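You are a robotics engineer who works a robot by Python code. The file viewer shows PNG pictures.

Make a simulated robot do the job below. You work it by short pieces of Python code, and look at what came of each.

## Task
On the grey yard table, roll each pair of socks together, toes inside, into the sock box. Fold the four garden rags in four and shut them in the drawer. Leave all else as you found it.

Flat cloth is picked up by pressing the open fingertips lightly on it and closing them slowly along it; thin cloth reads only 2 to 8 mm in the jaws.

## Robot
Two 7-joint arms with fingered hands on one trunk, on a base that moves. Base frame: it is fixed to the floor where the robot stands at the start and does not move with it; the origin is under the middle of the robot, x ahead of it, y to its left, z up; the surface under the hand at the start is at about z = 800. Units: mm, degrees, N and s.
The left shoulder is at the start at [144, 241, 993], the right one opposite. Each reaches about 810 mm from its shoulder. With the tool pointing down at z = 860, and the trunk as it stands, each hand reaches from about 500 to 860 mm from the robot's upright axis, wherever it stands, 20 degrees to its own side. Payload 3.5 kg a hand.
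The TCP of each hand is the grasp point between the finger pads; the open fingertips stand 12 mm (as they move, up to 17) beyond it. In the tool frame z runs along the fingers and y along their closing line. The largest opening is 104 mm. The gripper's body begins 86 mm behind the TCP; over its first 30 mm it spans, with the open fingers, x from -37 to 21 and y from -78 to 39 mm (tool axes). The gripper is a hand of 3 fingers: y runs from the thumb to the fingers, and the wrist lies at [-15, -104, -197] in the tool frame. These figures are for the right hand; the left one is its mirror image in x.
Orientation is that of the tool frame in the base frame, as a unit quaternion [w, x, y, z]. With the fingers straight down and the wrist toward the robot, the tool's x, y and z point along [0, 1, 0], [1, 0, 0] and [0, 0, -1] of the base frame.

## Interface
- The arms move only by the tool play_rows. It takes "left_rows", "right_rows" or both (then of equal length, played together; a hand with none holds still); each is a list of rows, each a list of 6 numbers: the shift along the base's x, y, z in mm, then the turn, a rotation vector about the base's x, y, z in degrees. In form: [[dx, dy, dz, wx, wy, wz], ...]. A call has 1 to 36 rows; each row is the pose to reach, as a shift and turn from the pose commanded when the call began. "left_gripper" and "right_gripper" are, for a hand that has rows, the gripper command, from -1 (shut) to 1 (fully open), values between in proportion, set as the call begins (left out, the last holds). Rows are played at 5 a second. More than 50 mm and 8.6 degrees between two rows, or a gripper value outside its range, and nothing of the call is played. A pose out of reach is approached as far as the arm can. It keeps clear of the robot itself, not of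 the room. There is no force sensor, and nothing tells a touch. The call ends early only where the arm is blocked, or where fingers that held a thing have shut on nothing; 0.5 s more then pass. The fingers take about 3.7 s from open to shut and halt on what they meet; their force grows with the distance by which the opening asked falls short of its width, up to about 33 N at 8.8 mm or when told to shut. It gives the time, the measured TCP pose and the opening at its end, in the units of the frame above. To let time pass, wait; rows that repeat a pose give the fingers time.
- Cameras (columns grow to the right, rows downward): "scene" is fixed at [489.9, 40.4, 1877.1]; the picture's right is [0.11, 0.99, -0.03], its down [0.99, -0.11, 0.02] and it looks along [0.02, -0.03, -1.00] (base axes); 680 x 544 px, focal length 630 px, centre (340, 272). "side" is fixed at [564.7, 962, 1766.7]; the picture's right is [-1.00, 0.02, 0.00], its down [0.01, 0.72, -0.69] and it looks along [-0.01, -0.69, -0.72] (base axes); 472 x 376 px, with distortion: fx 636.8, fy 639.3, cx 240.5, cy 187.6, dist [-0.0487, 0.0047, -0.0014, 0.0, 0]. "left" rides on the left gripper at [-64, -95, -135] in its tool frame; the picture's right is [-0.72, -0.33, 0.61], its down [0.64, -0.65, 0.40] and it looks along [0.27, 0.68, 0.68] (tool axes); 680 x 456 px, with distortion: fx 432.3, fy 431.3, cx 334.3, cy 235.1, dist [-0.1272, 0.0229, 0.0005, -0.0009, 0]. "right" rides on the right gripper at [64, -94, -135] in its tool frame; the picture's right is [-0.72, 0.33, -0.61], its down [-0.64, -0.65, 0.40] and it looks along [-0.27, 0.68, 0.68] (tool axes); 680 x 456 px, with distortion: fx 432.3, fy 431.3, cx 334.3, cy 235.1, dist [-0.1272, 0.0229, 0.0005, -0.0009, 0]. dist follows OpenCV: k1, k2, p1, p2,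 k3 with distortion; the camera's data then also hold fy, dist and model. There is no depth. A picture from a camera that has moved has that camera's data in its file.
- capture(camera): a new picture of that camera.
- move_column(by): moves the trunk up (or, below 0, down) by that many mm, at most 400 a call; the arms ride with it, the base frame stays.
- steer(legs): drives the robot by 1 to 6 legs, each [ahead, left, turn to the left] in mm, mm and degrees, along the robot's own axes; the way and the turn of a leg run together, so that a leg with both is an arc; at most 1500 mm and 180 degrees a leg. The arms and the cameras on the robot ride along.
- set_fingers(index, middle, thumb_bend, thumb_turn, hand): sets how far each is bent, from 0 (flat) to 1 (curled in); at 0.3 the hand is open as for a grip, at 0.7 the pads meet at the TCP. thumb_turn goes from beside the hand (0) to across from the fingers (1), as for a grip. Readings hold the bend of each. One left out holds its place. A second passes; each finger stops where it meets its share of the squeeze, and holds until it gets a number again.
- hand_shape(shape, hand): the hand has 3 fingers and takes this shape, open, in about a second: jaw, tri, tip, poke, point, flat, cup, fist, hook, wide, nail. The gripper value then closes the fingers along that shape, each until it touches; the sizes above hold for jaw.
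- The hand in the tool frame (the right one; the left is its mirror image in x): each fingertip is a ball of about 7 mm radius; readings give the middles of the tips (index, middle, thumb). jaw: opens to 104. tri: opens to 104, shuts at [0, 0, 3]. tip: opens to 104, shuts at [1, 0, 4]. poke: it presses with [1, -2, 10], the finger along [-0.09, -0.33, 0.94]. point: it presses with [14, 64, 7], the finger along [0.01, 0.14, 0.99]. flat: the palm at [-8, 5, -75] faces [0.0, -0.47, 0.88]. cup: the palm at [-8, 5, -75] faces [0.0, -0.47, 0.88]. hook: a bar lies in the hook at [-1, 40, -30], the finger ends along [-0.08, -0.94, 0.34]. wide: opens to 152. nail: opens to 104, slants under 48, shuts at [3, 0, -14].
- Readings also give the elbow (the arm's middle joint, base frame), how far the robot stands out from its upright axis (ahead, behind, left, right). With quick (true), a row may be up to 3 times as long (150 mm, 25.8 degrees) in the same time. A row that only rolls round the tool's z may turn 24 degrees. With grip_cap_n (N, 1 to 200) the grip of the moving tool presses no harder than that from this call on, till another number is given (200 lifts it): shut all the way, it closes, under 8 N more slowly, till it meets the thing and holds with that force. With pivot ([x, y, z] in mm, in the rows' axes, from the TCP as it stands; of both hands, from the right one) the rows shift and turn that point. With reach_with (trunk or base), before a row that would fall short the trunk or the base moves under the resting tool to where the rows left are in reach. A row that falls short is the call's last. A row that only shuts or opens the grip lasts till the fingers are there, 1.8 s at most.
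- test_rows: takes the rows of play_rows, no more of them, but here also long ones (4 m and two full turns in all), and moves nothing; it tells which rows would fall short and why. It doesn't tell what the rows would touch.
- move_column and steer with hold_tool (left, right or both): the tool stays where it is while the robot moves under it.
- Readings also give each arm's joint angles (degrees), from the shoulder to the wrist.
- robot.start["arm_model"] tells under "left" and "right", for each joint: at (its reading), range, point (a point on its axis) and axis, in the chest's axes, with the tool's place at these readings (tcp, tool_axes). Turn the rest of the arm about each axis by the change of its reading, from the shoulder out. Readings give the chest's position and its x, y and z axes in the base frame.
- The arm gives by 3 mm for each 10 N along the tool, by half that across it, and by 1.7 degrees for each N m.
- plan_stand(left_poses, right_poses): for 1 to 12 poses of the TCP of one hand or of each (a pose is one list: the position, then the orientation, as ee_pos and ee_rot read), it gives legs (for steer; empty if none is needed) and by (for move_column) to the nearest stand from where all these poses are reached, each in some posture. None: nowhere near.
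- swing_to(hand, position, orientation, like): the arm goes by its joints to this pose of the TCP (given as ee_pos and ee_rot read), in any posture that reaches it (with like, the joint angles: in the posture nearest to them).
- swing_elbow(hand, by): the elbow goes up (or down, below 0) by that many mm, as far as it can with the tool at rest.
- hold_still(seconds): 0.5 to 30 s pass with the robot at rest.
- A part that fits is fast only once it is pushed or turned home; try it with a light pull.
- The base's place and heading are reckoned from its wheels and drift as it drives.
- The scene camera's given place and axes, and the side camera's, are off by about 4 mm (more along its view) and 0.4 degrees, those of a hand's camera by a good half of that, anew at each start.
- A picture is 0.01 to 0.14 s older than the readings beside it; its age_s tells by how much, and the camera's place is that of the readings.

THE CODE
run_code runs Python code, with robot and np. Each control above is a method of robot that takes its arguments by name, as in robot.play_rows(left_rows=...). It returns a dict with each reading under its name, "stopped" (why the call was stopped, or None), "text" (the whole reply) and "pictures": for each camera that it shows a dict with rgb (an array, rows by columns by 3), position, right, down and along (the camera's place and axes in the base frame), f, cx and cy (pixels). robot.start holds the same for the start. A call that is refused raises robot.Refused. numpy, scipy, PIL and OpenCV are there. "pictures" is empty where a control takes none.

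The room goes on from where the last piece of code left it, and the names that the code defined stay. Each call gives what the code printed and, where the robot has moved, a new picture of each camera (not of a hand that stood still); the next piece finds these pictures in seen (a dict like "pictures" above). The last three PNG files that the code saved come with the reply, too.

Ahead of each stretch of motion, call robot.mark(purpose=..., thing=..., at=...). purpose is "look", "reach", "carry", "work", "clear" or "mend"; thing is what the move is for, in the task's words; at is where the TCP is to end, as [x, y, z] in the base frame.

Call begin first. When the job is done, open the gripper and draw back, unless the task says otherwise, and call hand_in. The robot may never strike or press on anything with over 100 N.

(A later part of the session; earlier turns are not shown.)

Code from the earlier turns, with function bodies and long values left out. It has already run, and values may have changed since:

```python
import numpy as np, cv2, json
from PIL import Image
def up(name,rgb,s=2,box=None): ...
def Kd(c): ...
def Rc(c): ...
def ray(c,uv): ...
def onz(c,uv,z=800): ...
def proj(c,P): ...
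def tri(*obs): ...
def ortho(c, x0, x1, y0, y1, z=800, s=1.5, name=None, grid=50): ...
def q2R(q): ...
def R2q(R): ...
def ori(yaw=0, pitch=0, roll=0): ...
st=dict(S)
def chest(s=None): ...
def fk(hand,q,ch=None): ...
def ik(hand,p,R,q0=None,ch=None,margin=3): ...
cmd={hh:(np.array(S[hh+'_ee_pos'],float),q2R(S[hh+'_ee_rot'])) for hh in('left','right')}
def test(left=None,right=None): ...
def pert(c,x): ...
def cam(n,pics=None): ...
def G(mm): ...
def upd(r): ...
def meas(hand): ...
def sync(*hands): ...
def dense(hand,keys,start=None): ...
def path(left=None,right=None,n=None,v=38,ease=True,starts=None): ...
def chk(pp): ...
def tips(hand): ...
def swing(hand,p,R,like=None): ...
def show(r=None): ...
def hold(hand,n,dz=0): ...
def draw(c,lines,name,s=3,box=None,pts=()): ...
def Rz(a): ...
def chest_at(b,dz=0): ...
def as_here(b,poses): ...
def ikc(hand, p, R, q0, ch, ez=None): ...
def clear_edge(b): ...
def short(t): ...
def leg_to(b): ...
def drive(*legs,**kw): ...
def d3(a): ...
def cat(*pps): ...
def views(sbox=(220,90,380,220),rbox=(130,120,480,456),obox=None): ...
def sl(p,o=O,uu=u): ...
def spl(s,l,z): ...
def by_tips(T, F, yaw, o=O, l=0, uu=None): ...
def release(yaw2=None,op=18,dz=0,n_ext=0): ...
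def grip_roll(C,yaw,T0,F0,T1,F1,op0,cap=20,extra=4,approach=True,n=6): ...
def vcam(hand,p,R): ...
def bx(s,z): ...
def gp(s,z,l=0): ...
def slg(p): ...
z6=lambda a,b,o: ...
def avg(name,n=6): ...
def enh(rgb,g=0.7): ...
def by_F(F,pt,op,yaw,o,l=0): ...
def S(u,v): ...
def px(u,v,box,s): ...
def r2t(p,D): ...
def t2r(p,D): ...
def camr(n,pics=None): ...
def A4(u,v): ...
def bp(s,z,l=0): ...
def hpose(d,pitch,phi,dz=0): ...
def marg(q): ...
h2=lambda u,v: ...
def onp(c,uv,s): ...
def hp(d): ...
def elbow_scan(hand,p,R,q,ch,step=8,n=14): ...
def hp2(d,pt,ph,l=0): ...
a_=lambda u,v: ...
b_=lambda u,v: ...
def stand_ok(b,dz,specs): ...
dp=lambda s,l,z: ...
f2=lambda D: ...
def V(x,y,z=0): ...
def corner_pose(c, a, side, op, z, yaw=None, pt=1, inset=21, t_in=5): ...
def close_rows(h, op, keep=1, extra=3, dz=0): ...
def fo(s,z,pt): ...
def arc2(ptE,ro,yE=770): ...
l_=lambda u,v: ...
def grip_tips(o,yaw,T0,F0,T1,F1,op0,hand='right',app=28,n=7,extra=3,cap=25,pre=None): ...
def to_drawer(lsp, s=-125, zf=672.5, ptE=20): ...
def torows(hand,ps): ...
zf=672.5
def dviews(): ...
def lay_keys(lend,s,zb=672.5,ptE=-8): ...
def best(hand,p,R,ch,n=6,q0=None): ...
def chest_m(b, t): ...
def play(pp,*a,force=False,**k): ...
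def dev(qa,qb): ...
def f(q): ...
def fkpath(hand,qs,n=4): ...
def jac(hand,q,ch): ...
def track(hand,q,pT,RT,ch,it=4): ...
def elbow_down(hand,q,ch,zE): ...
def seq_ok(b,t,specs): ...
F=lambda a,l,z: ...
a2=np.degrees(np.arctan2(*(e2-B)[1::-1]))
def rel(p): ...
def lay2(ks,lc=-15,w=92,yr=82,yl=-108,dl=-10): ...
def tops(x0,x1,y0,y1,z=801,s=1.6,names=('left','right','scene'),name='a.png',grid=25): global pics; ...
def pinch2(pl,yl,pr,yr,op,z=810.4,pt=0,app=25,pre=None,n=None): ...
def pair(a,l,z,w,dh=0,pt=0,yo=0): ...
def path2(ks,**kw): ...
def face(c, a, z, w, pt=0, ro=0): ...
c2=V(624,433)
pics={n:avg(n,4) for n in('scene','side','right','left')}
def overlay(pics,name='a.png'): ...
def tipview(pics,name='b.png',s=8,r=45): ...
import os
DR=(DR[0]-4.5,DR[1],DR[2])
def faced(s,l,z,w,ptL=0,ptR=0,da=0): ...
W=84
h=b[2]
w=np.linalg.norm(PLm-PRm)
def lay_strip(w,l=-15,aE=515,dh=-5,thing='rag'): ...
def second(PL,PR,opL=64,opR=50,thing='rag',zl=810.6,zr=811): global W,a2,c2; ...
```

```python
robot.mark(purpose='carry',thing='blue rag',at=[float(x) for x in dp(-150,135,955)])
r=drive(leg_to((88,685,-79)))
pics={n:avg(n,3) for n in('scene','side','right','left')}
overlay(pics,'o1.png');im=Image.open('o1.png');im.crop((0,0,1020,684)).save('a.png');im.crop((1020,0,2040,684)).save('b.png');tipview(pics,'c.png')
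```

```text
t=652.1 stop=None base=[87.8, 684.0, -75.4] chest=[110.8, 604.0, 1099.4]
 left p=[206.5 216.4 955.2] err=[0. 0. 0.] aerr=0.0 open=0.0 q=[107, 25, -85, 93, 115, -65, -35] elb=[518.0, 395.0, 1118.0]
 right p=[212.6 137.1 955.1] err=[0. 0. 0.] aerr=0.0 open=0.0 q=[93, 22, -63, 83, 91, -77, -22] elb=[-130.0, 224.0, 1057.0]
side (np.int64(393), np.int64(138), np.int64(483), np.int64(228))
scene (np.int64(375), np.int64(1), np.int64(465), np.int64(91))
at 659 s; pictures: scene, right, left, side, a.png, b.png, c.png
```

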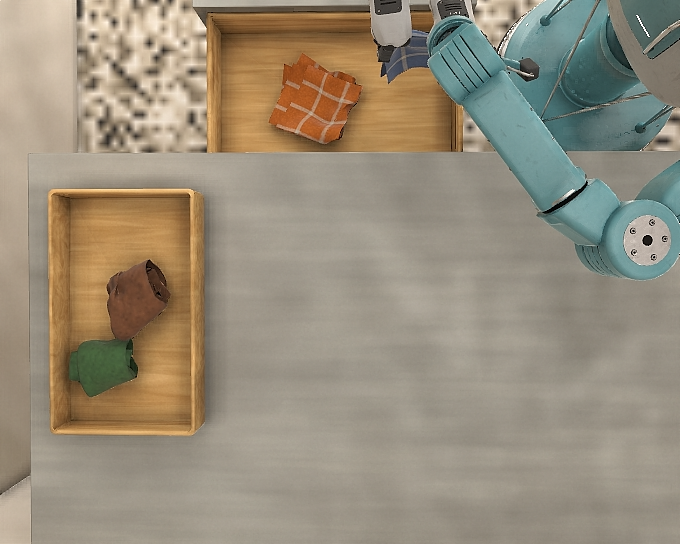

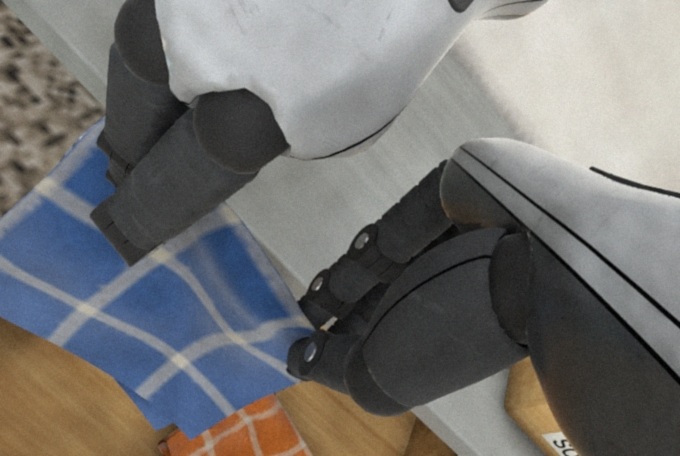

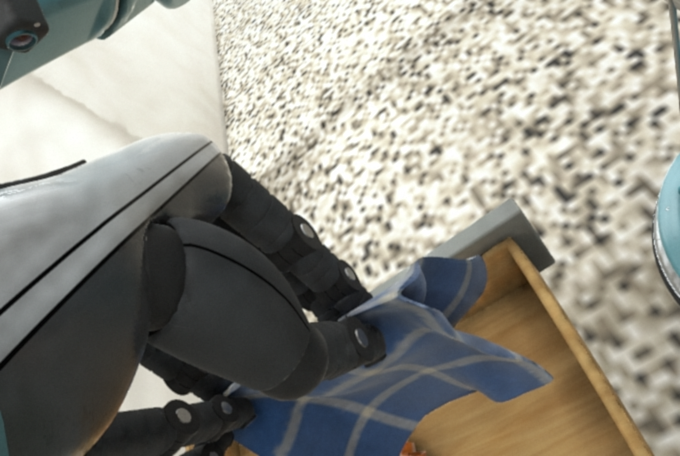

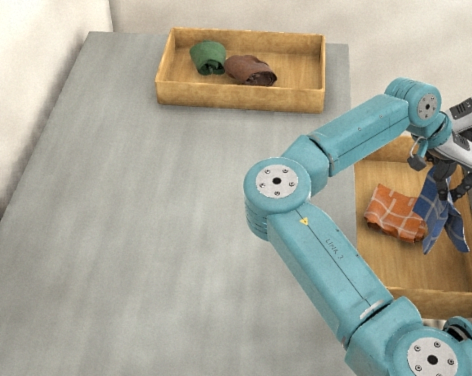

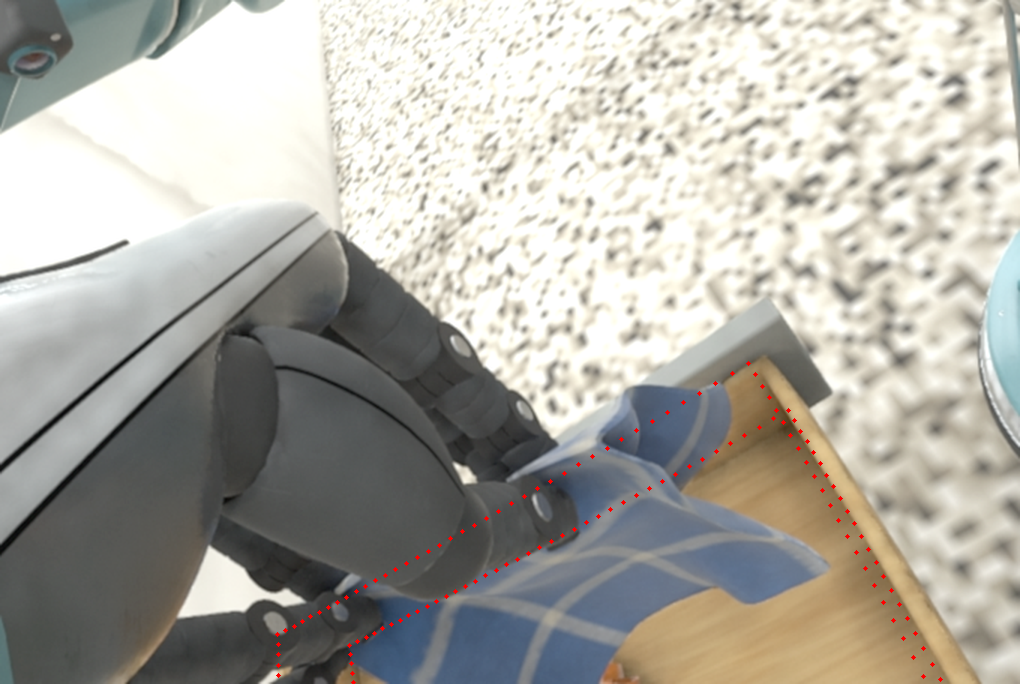

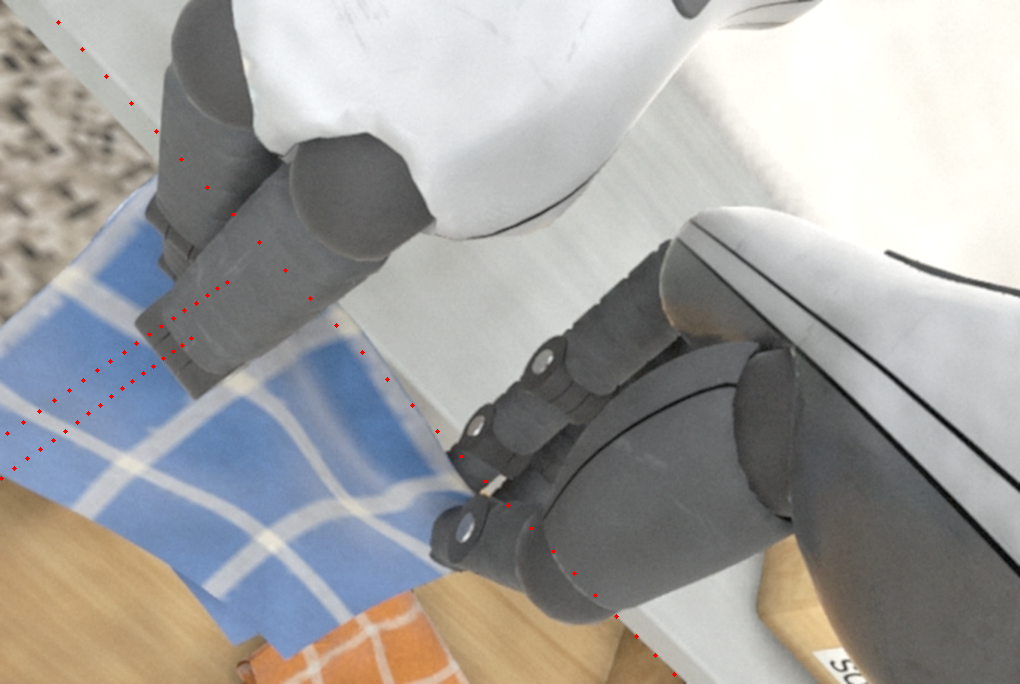

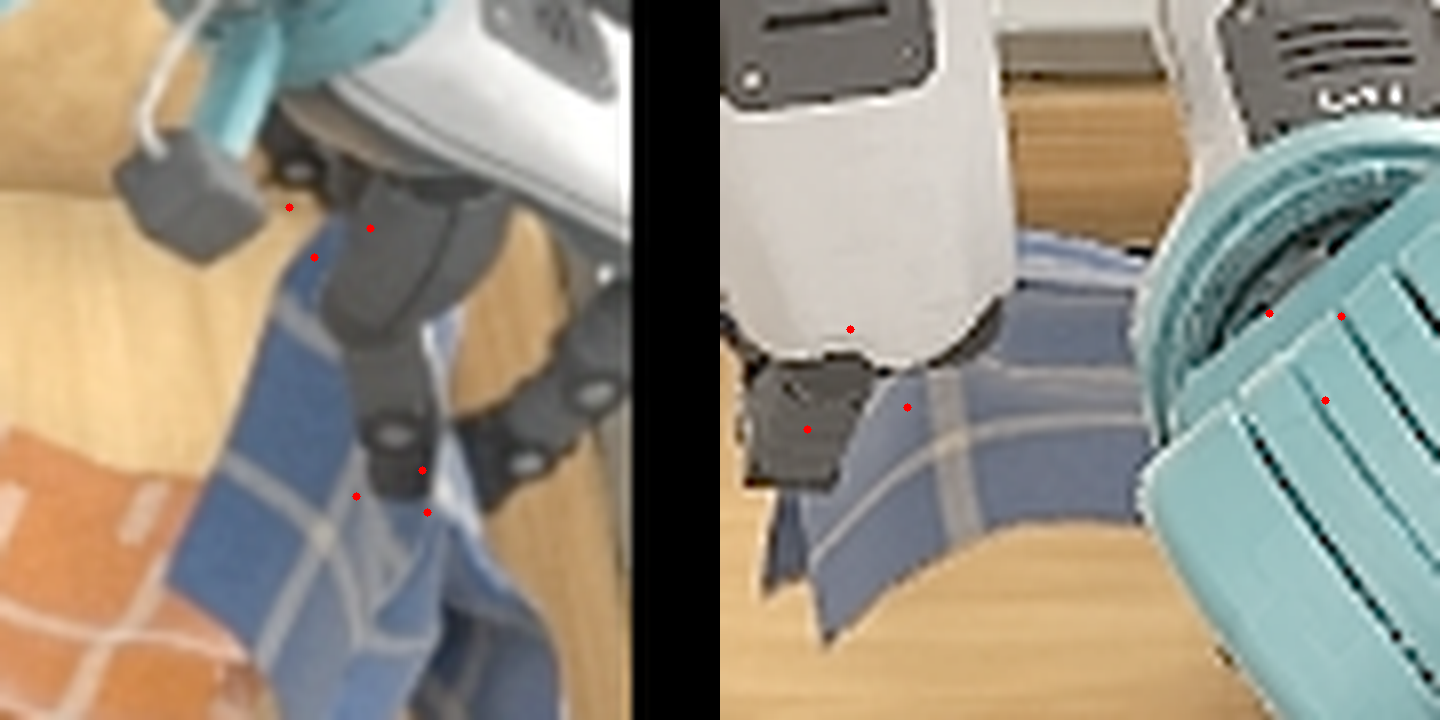

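```python
DR=(DR[0]-9,DR[1]-6,DR[2])
def lay_front(lc_,W,zb=zf,sE=-170,thing='rag',da=0):
    ks=[faced(-70,lc_,905,W,0,0,da),faced(-50,lc_,zb+135,W,0,0,da),faced(-66,lc_,zb+98,W,2,0,da),faced(-112,lc_,zb+56,W,6,-2,da),faced(sE,lc_,zb+26,W,8,-6,da)]
    robot.mark(purpose='carry',thing=thing,at=[float(x) for x in dp(sE,lc_,zb+26)])
    return play(path2(ks,v=22))
lc_=130
r=lay_front(lc_,W,thing='blue rag')
dviews()
```

```text
t=664.6 stop=None base=[87.7, 683.9, -75.4] chest=[110.3, 603.6, 1099.5]
 left p=[177.1 224.7 698.6] err=[ 0.  -0.5  0.1] aerr=0.4 open=0.0 q=[76, 18, -90, 74, 110, -52, -70] elb=[476.0, 405.0, 961.0]
 right p=[170.7 145.5 698.1] err=[-0.2  0.  -0.4] aerr=0.3 open=0.0 q=[70, 26, -76, 81, 72, -55, -22] elb=[-160.0, 263.9, 946.0]
at 665 s; pictures: scene, right, left, side, a.png, b.png, c.png
```

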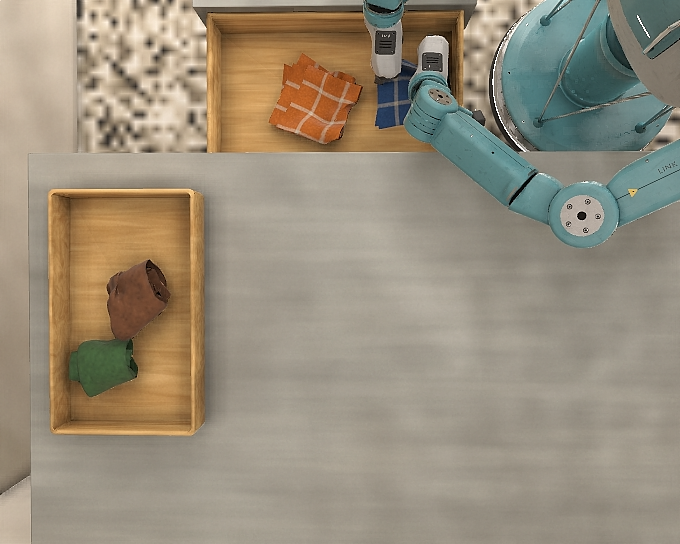

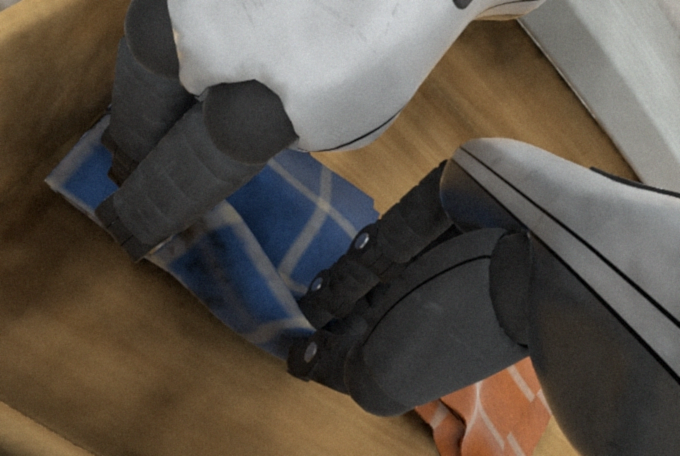

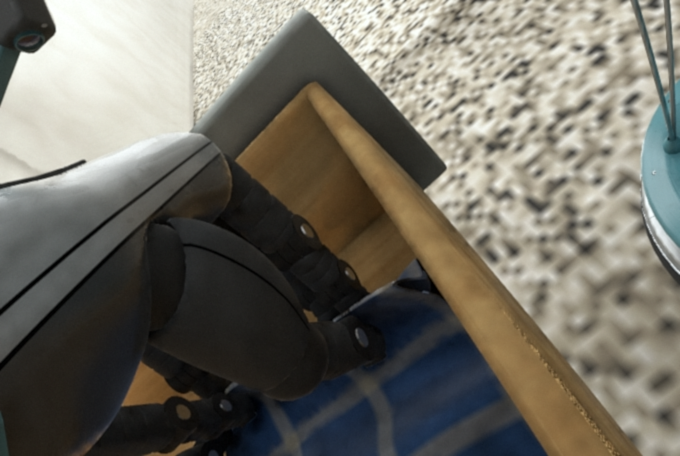

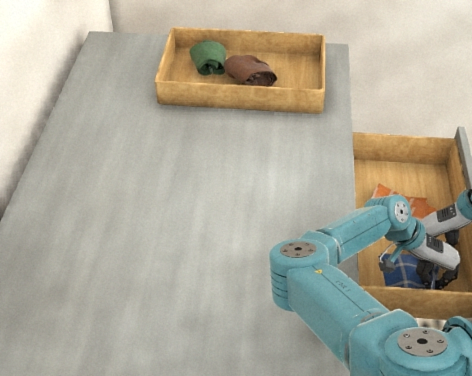

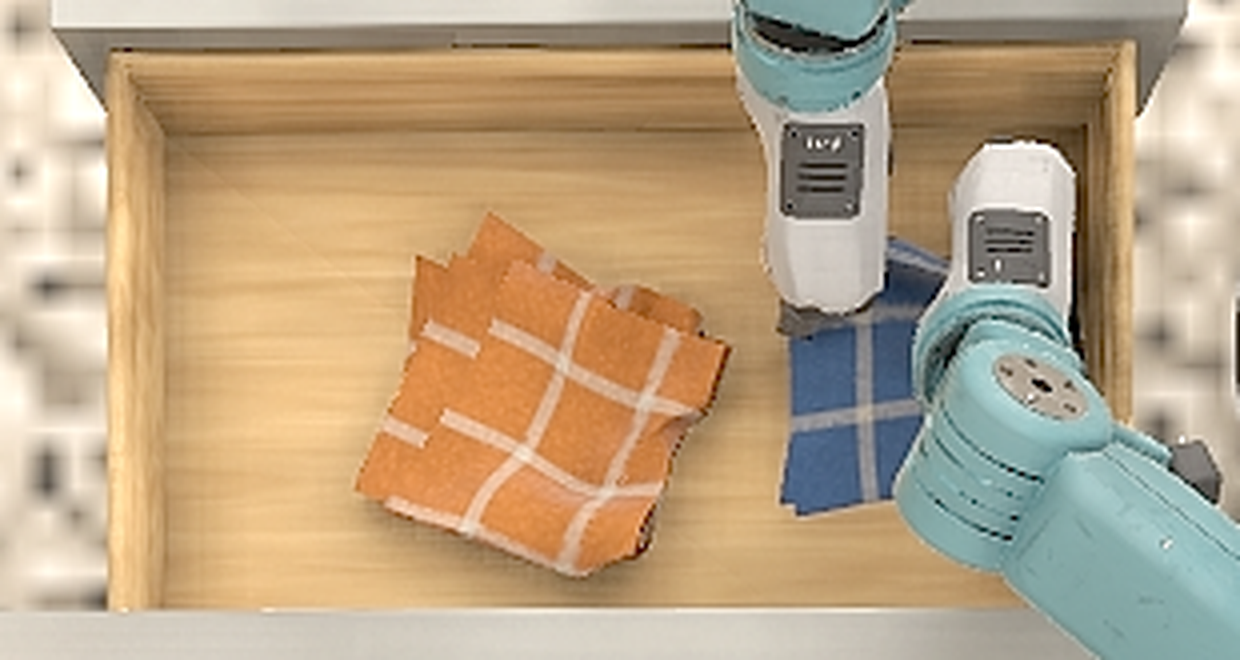

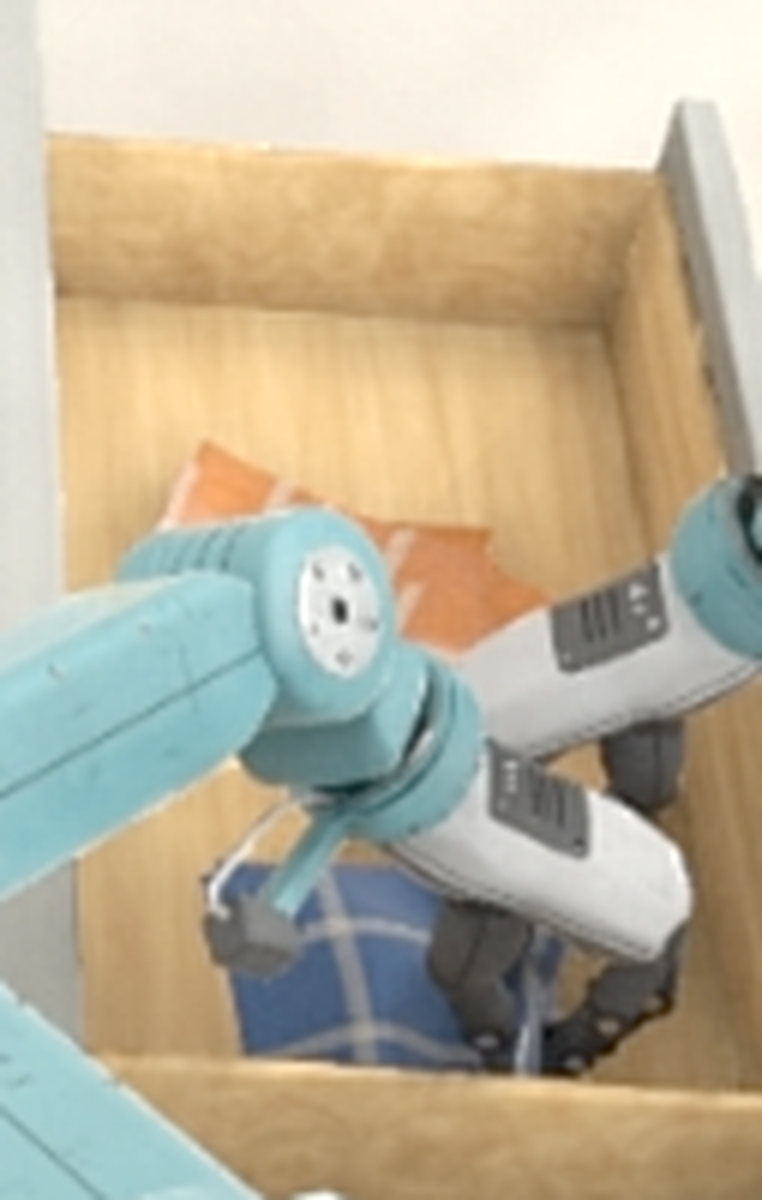

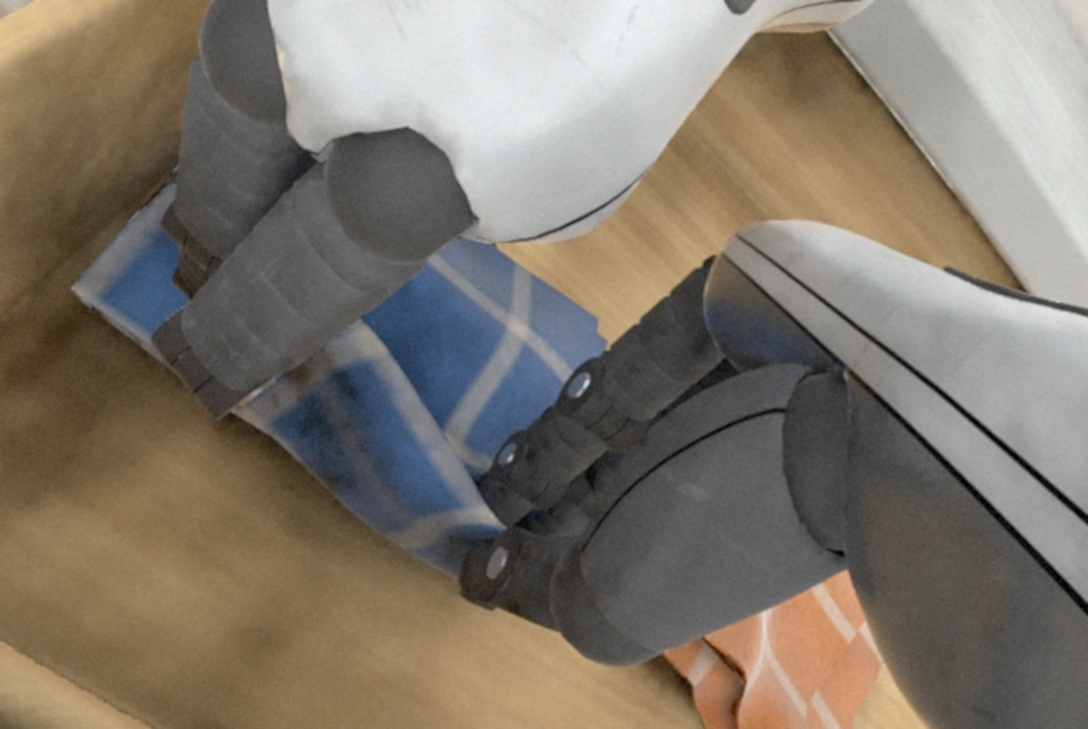

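```python
def let_go(lc_,W,zb=zf,sE=-170,thing='rag',da=0):
    k0=[faced(sE-a,lc_,zb+z,W,8,-6,da) for a,z in((2,25),(4,24),(6,24),(8,25),(9,30))]
    p1={'left':[k[0] for k in k0],'right':[k[1] for k in k0]}
    k1=faced(sE-2,lc_-3,790,W+4,4,-4,da)
    bb=st['robot x, y, heading'];G_=lambda a,l,z:V(bb[0],bb[1],z)+d3(bb[2])*a+d3(bb[2]+90)*l
    p2=path(left=[k1[0],(G_(525,135,925),ori(bb[2]-50,0))],right=[k1[1],(G_(540,-140,925),ori(bb[2]+50,0))],starts={'left':k0[-1][0],'right':k0[-1][1]})
    robot.mark(purpose='clear',thing=thing,at=[float(x) for x in G_(530,0,925)])
    return play(cat(p1,p2),lg=26,rg=26)
r=let_go(lc_,W,thing='blue rag')
dviews()
```

```text
t=669.2 stop=None base=[87.7, 683.9, -75.4] chest=[110.3, 603.4, 1099.1]
 left p=[351.1 210.2 925.4] err=[0.4 0.3 0.4] aerr=0.3 open=28.0 q=[112, 51, -95, 113, 86, -53, 15] elb=[610.0, 495.0, 1123.0]
 right p=[ 88.1 125.5 925. ] err=[-0.2 -0.5  0. ] aerr=0.1 open=28.8 q=[87, 47, -63, 109, 79, -70, 8] elb=[-260.0, 262.0, 1043.0]
at 669 s; pictures: scene, right, left, side, a.png, b.png, c.png
```

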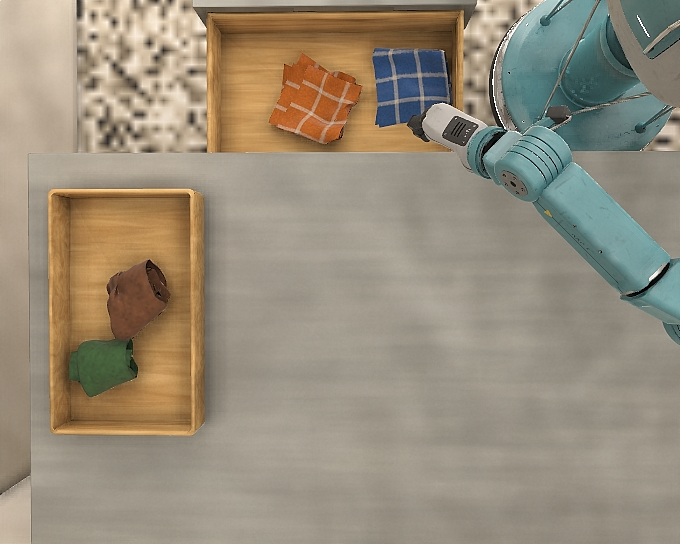

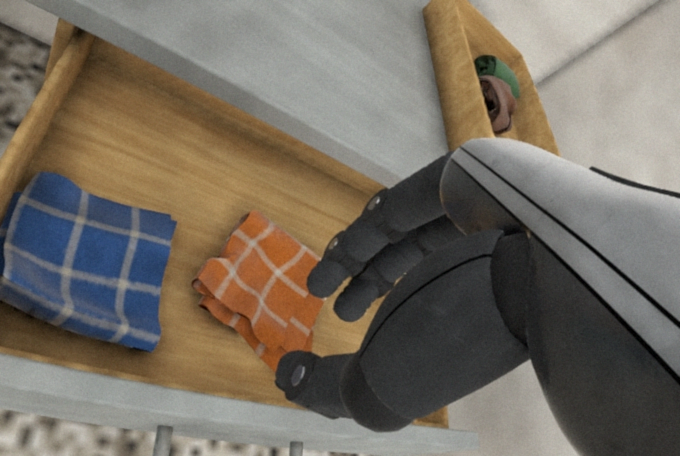

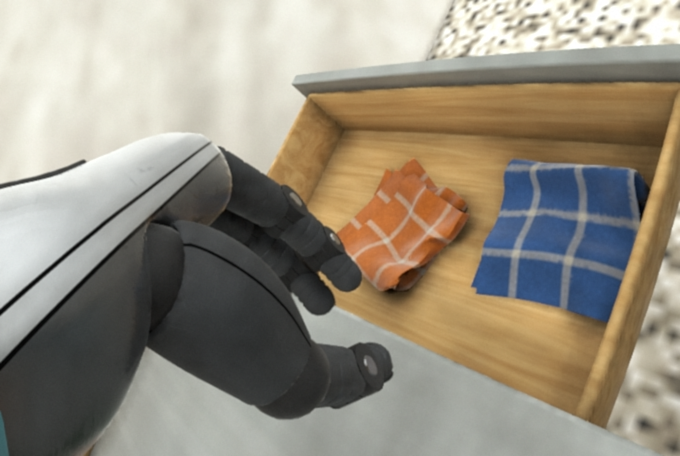

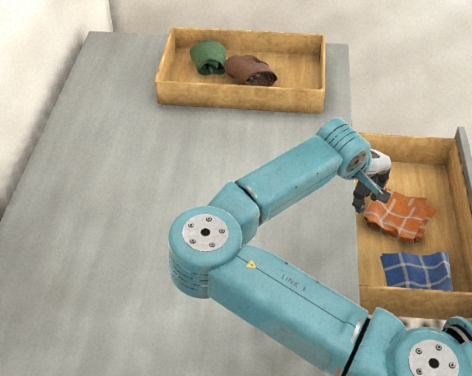

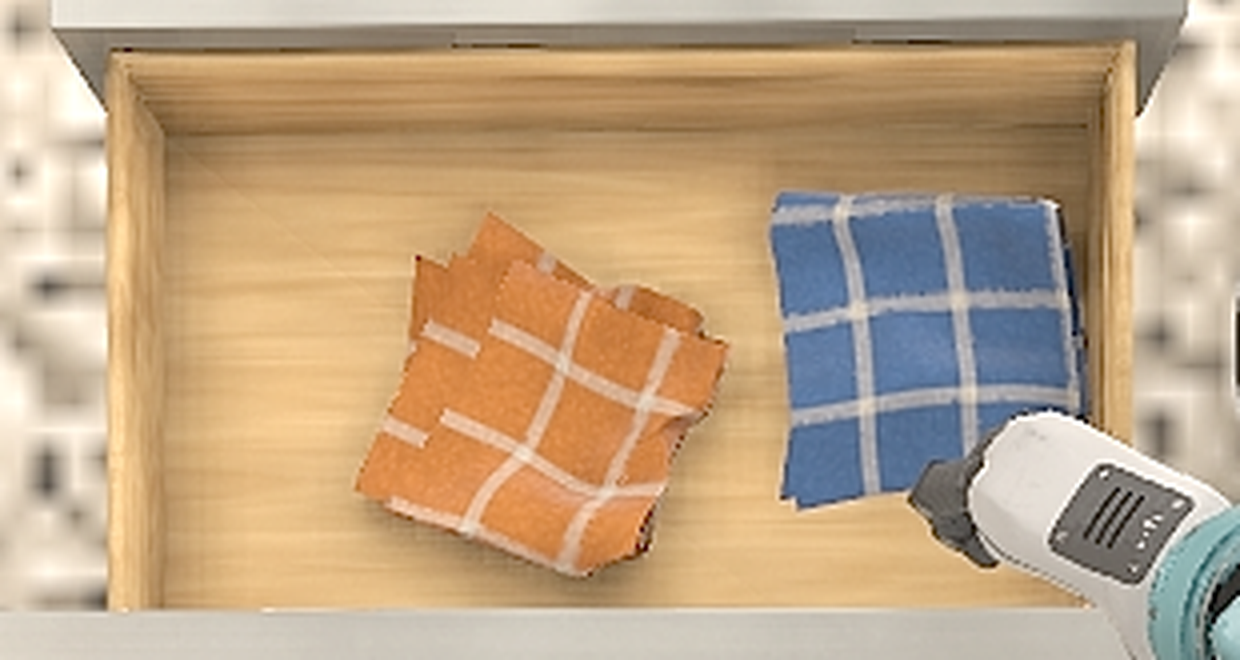

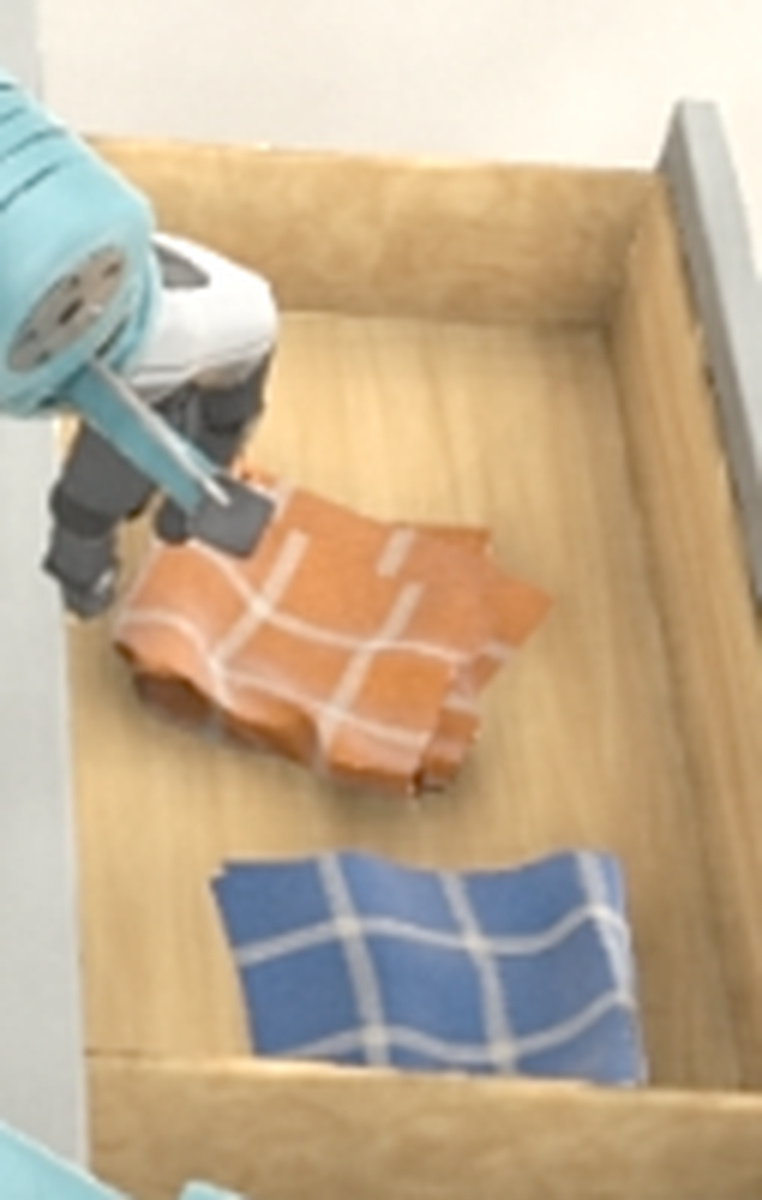

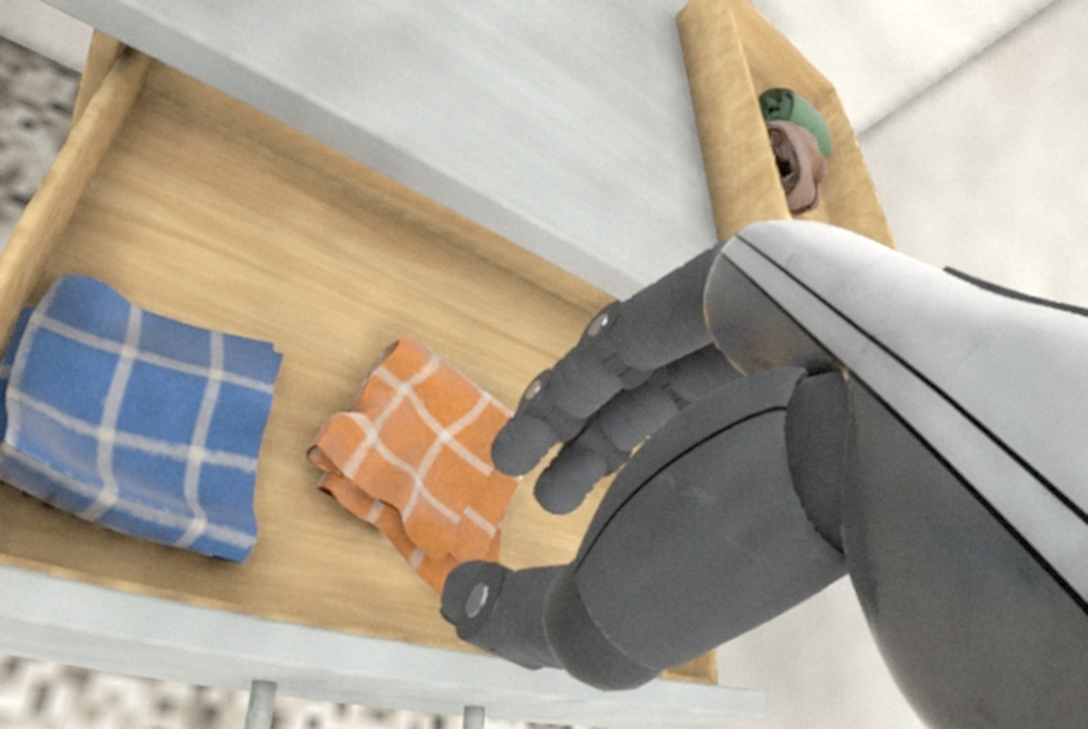

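```python
fs=sorted(os.listdir('pics'));print(len(fs),fs[-12:]);print([f for f in fs if 'right' in f][-60:])
```

```text
3088 ['991_side.json', '991_side.png', '992_side.json', '992_side.png', '993_side.json', '993_side.png', '994_side.json', '994_side.png', '995_right.json', '995_right.png', '996_right.json', '996_right.png']
['899_right.json', '899_right.png', '900_right.json', '900_right.png', '901_right.json', '901_right.png', '905_right.json', '905_right.png', '908_right.json', '908_right.png', '910_right.json', '910_right.png', '911_right.json', '911_right.png', '915_right.json', '915_right.png', '918_right.json', '918_right.png', '919_right.json', '919_right.png', '923_right.json', '923_right.png', '927_right.json', '927_right.png', '928_right.json', '928_right.png', '929_right.json', '929_right.png', '933_right.json', '933_right.png', '937_right.json', '937_right.png', '940_right.json', '940_right.png', '941_right.json', '941_right.png', '945_right.json', '945_right.png', '948_right.json', '948_right.png', '951_right.json', '951_right.png', '963_right.json', '963_right.png', '964_right.json', '964_right.png', '965_right.json', '965_right.png', '977_right.json', '977_right.png', '978_right.json', '978_right.png', '979_right.json', '979_right.png', '983_right.json', '983_right.png', '995_right.json', '995_right.png', '996_right.json', '996_right.png']
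at 669 s; pictures: none, as the robot has not moved
```

```python
import json
J={}
for f in fs:
    if f.endswith('right.json'):
        J[int(f.split('_')[0])]=json.load(open('pics/'+f))
k=sorted(J)[-1];print(J[k])
seenp=[]
for k in sorted(J):
    j=J[k];j=j.get('camera',j)
    if 'along' in j and j['along'][1]>.55 and j['position'][2]>1050 and k>900:
        key=tuple(np.round(np.array(j['position'])/20))
        if key not in seenp: seenp.append(key);print(k,np.round(j['position']),np.round(j['along'],2))
```

```text
{'position': [28.6, 223.2, 1060.7], 'right': [-0.0135, -0.7906, 0.6123], 'down': [-0.8635, -0.2996, -0.4058], 'along': [0.5042, -0.5342, -0.6786], 'f': 432.3, 'cx': 334.3, 'cy': 235.1, 'fy': 431.3, 'dist': [-0.1272, 0.0229, 0.0005, -0.0009, 0], 'model': 'radial', 'age_s': 0.084}
1128 [ 347.  472. 1182.] [ 0.67  0.56 -0.48]
1404 [ 561.  352. 1112.] [ 0.38  0.62 -0.68]
1517 [ 563.  628. 1090.] [ 0.48  0.56 -0.68]
at 669 s; pictures: none, as the robot has not moved
```

```python
def old(k): 
    c=dict(J[k]);c['rgb']=np.array(Image.open('pics/%d_right.png'%k).convert('RGB'));return c
seenp=[]
for k in sorted(J):
    j=J[k]
    if 1040<k<1135:
        key=tuple(np.round(np.array(j['position'])/20))
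        if key not in seenp: seenp.append(key);print(k,np.round(j['position']),np.round(j['along'],2));last=k
ks_=[k for k in sorted(J) if 1040<k<1128 and J[k]['position'][1]>520]
A=old(1128);B_=old(ks_[0]);print(ks_[0])
up('a.png',enh(A['rgb']),3,(0,0,440,260));up('b.png',enh(B_['rgb']),3,(150,0,600,260))
```

```text
1048 [254.  27. 973.] [-0.32 -0.53 -0.79]
1069 [146. 131. 996.] [ 0.59 -0.43 -0.68]
1078 [ 328.  439. 1234.] [ 0.68  0.51 -0.53]
1085 [ 416.  585. 1116.] [ 0.49  0.5  -0.72]
1128 [ 347.  472. 1182.] [ 0.67  0.56 -0.48]
1085
at 669 s; pictures: a.png, b.png
```

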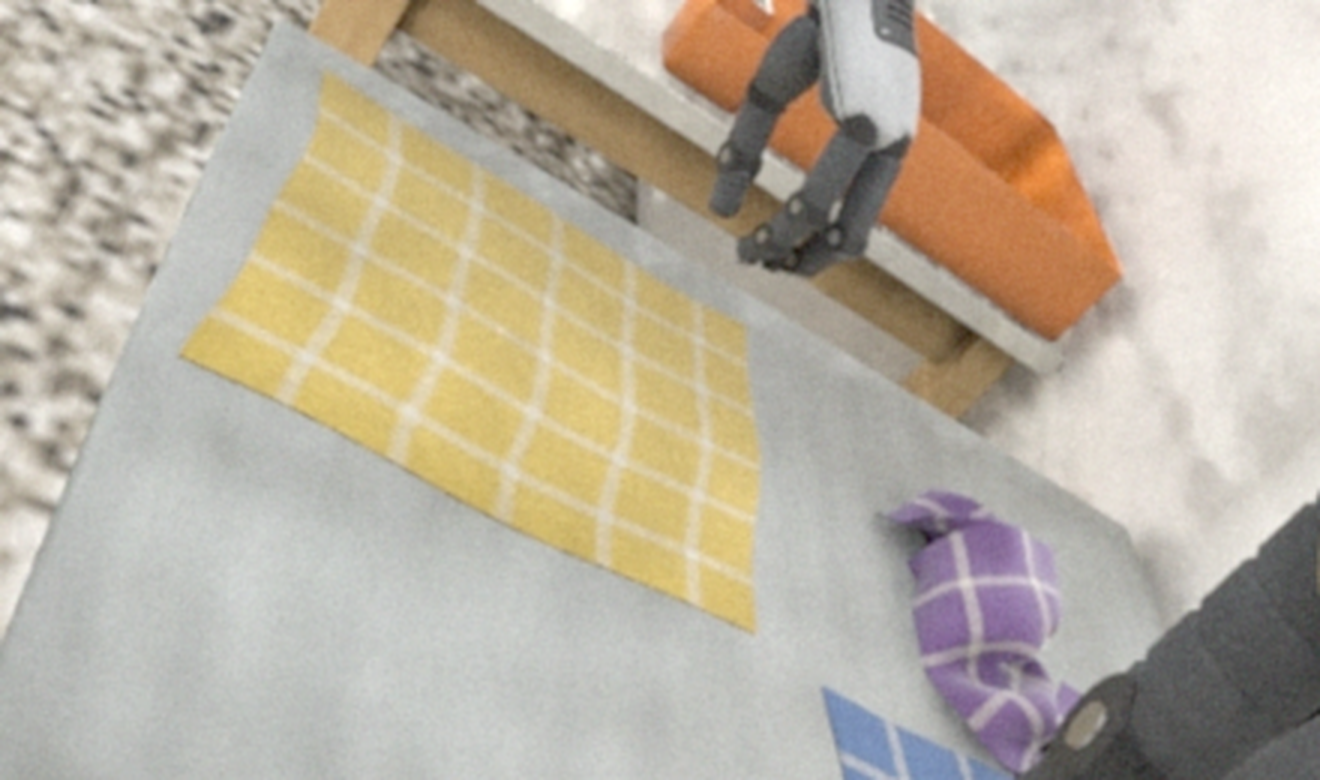

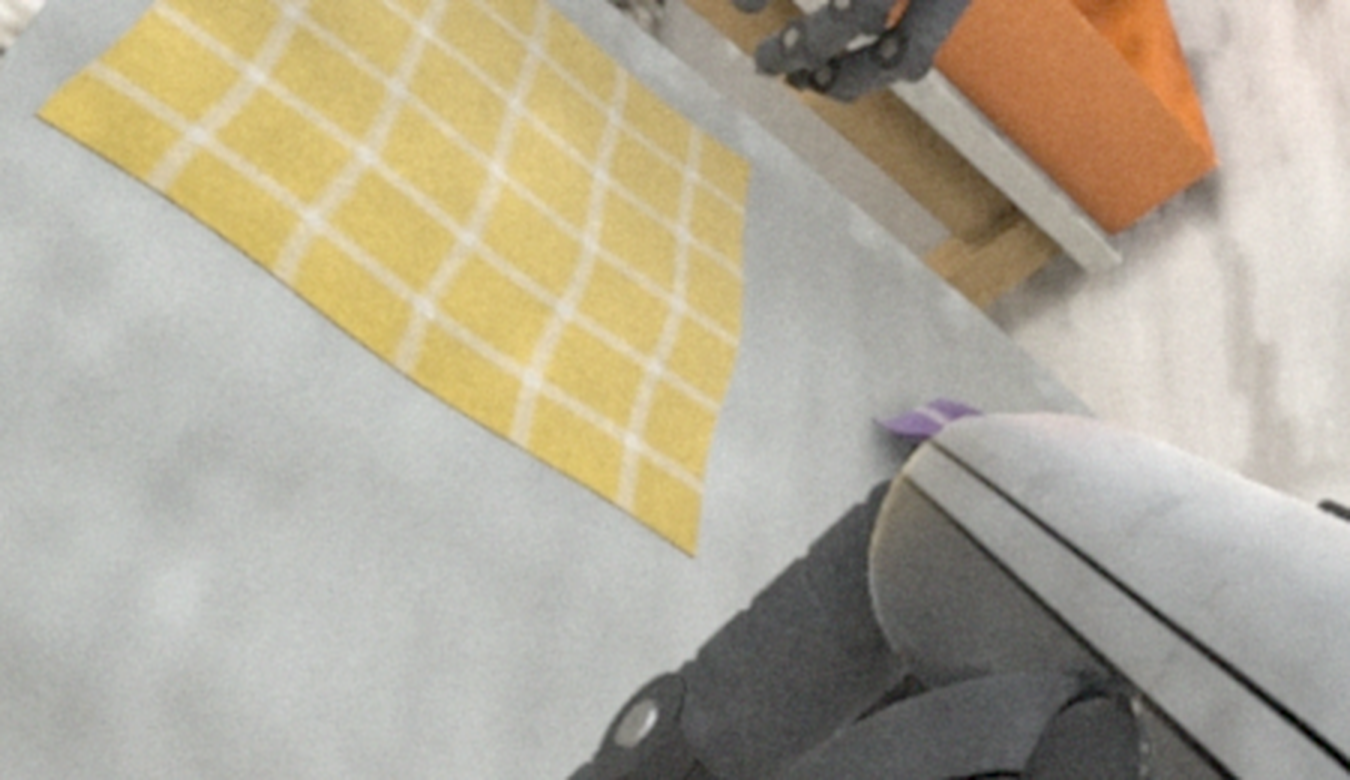

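```python
for nm,a,c in(('bin rim far',(1122,272),(1215,163)),('bin foot far',(1055,338),(1112,232)),('bench corner',(1062,352),(1120,258)),('purple tip',(878,513),(873,420))):
    print(nm,tri((A,(a[0]/3,a[1]/3)),(B_,(150+c[0]/3,c[1]/3))))
P=tri((A,(1062/3,352/3)),(B_,(150+1120/3,258/3)))[0]
print('bench edge near',onz(A,(500/3,0),P[2]),'bin near',onz(A,(670/3,72/3),P[2]))
for nm,a in(('y near right',(181,355)),('y near left',(325,70)),('y far left',(747,325)),('y far right',(755,631)),('mid right',(505,520)),('mid left',(558,215)),('table nl',(283,20)),('table fl',(1125,528))): print(nm,onz(A,(a[0]/3,a[1]/3),801).round())
```

```text
bin rim far (array([1139.2, 1456.3,  900.4]), [0.8, 0.8])
bin foot far (array([1180.2, 1506.8,  788.2]), [0.2, 0.2])
bench corner (array([1103.8, 1386.7,  823.5]), [3.2, 3.2])
purple tip (array([ 795.1, 1027.6,  814.7]), [0.5, 0.5])
bench edge near [ 539.8009143  1384.68345095  823.5       ] bin near [ 681.01499245 1441.88278085  823.5       ]
y near right [411. 939. 801.]
y near left [ 446. 1218.  801.]
y far left [ 731. 1185.  801.]
y far right [691. 901. 801.]
mid right [554. 914. 801.]
mid left [ 592. 1195.  801.]
table nl [ 418. 1248.  801.]
table fl [1129. 1192.  801.]
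at 669 s; pictures: none, as the robot has not moved
```

```python
robot.mark(purpose='reach',thing='yellow rag',at=[572.,1055.,925.])
r=drive(leg_to((32,1035,0)))
b=st['robot x, y, heading'];h=b[2]
tops(380,1020,840,1260,grid=50,s=1.6,names=('left','right'));up('b.png',enh(pics['right']['rgb']),1.6);up('c.png',enh(pics['left']['rgb']),1.6)
```

```text
t=672.9 stop=None base=[29.8, 1034.8, -0.1] chest=[113.1, 1035.0, 1099.1]
 left p=[ 554.4 1168.6  925.1] err=[0. 0. 0.] aerr=0.0 open=28.0 q=[112, 51, -95, 113, 86, -53, 15] elb=[344.0, 1491.0, 1123.0]
 right p=[569.6 892.7 924.6] err=[0. 0. 0.] aerr=0.0 open=28.8 q=[87, 47, -63, 109, 79, -71, 8] elb=[350.0, 591.0, 1043.0]
at 673 s; pictures: scene, right, left, side, a.png, b.png, c.png
```

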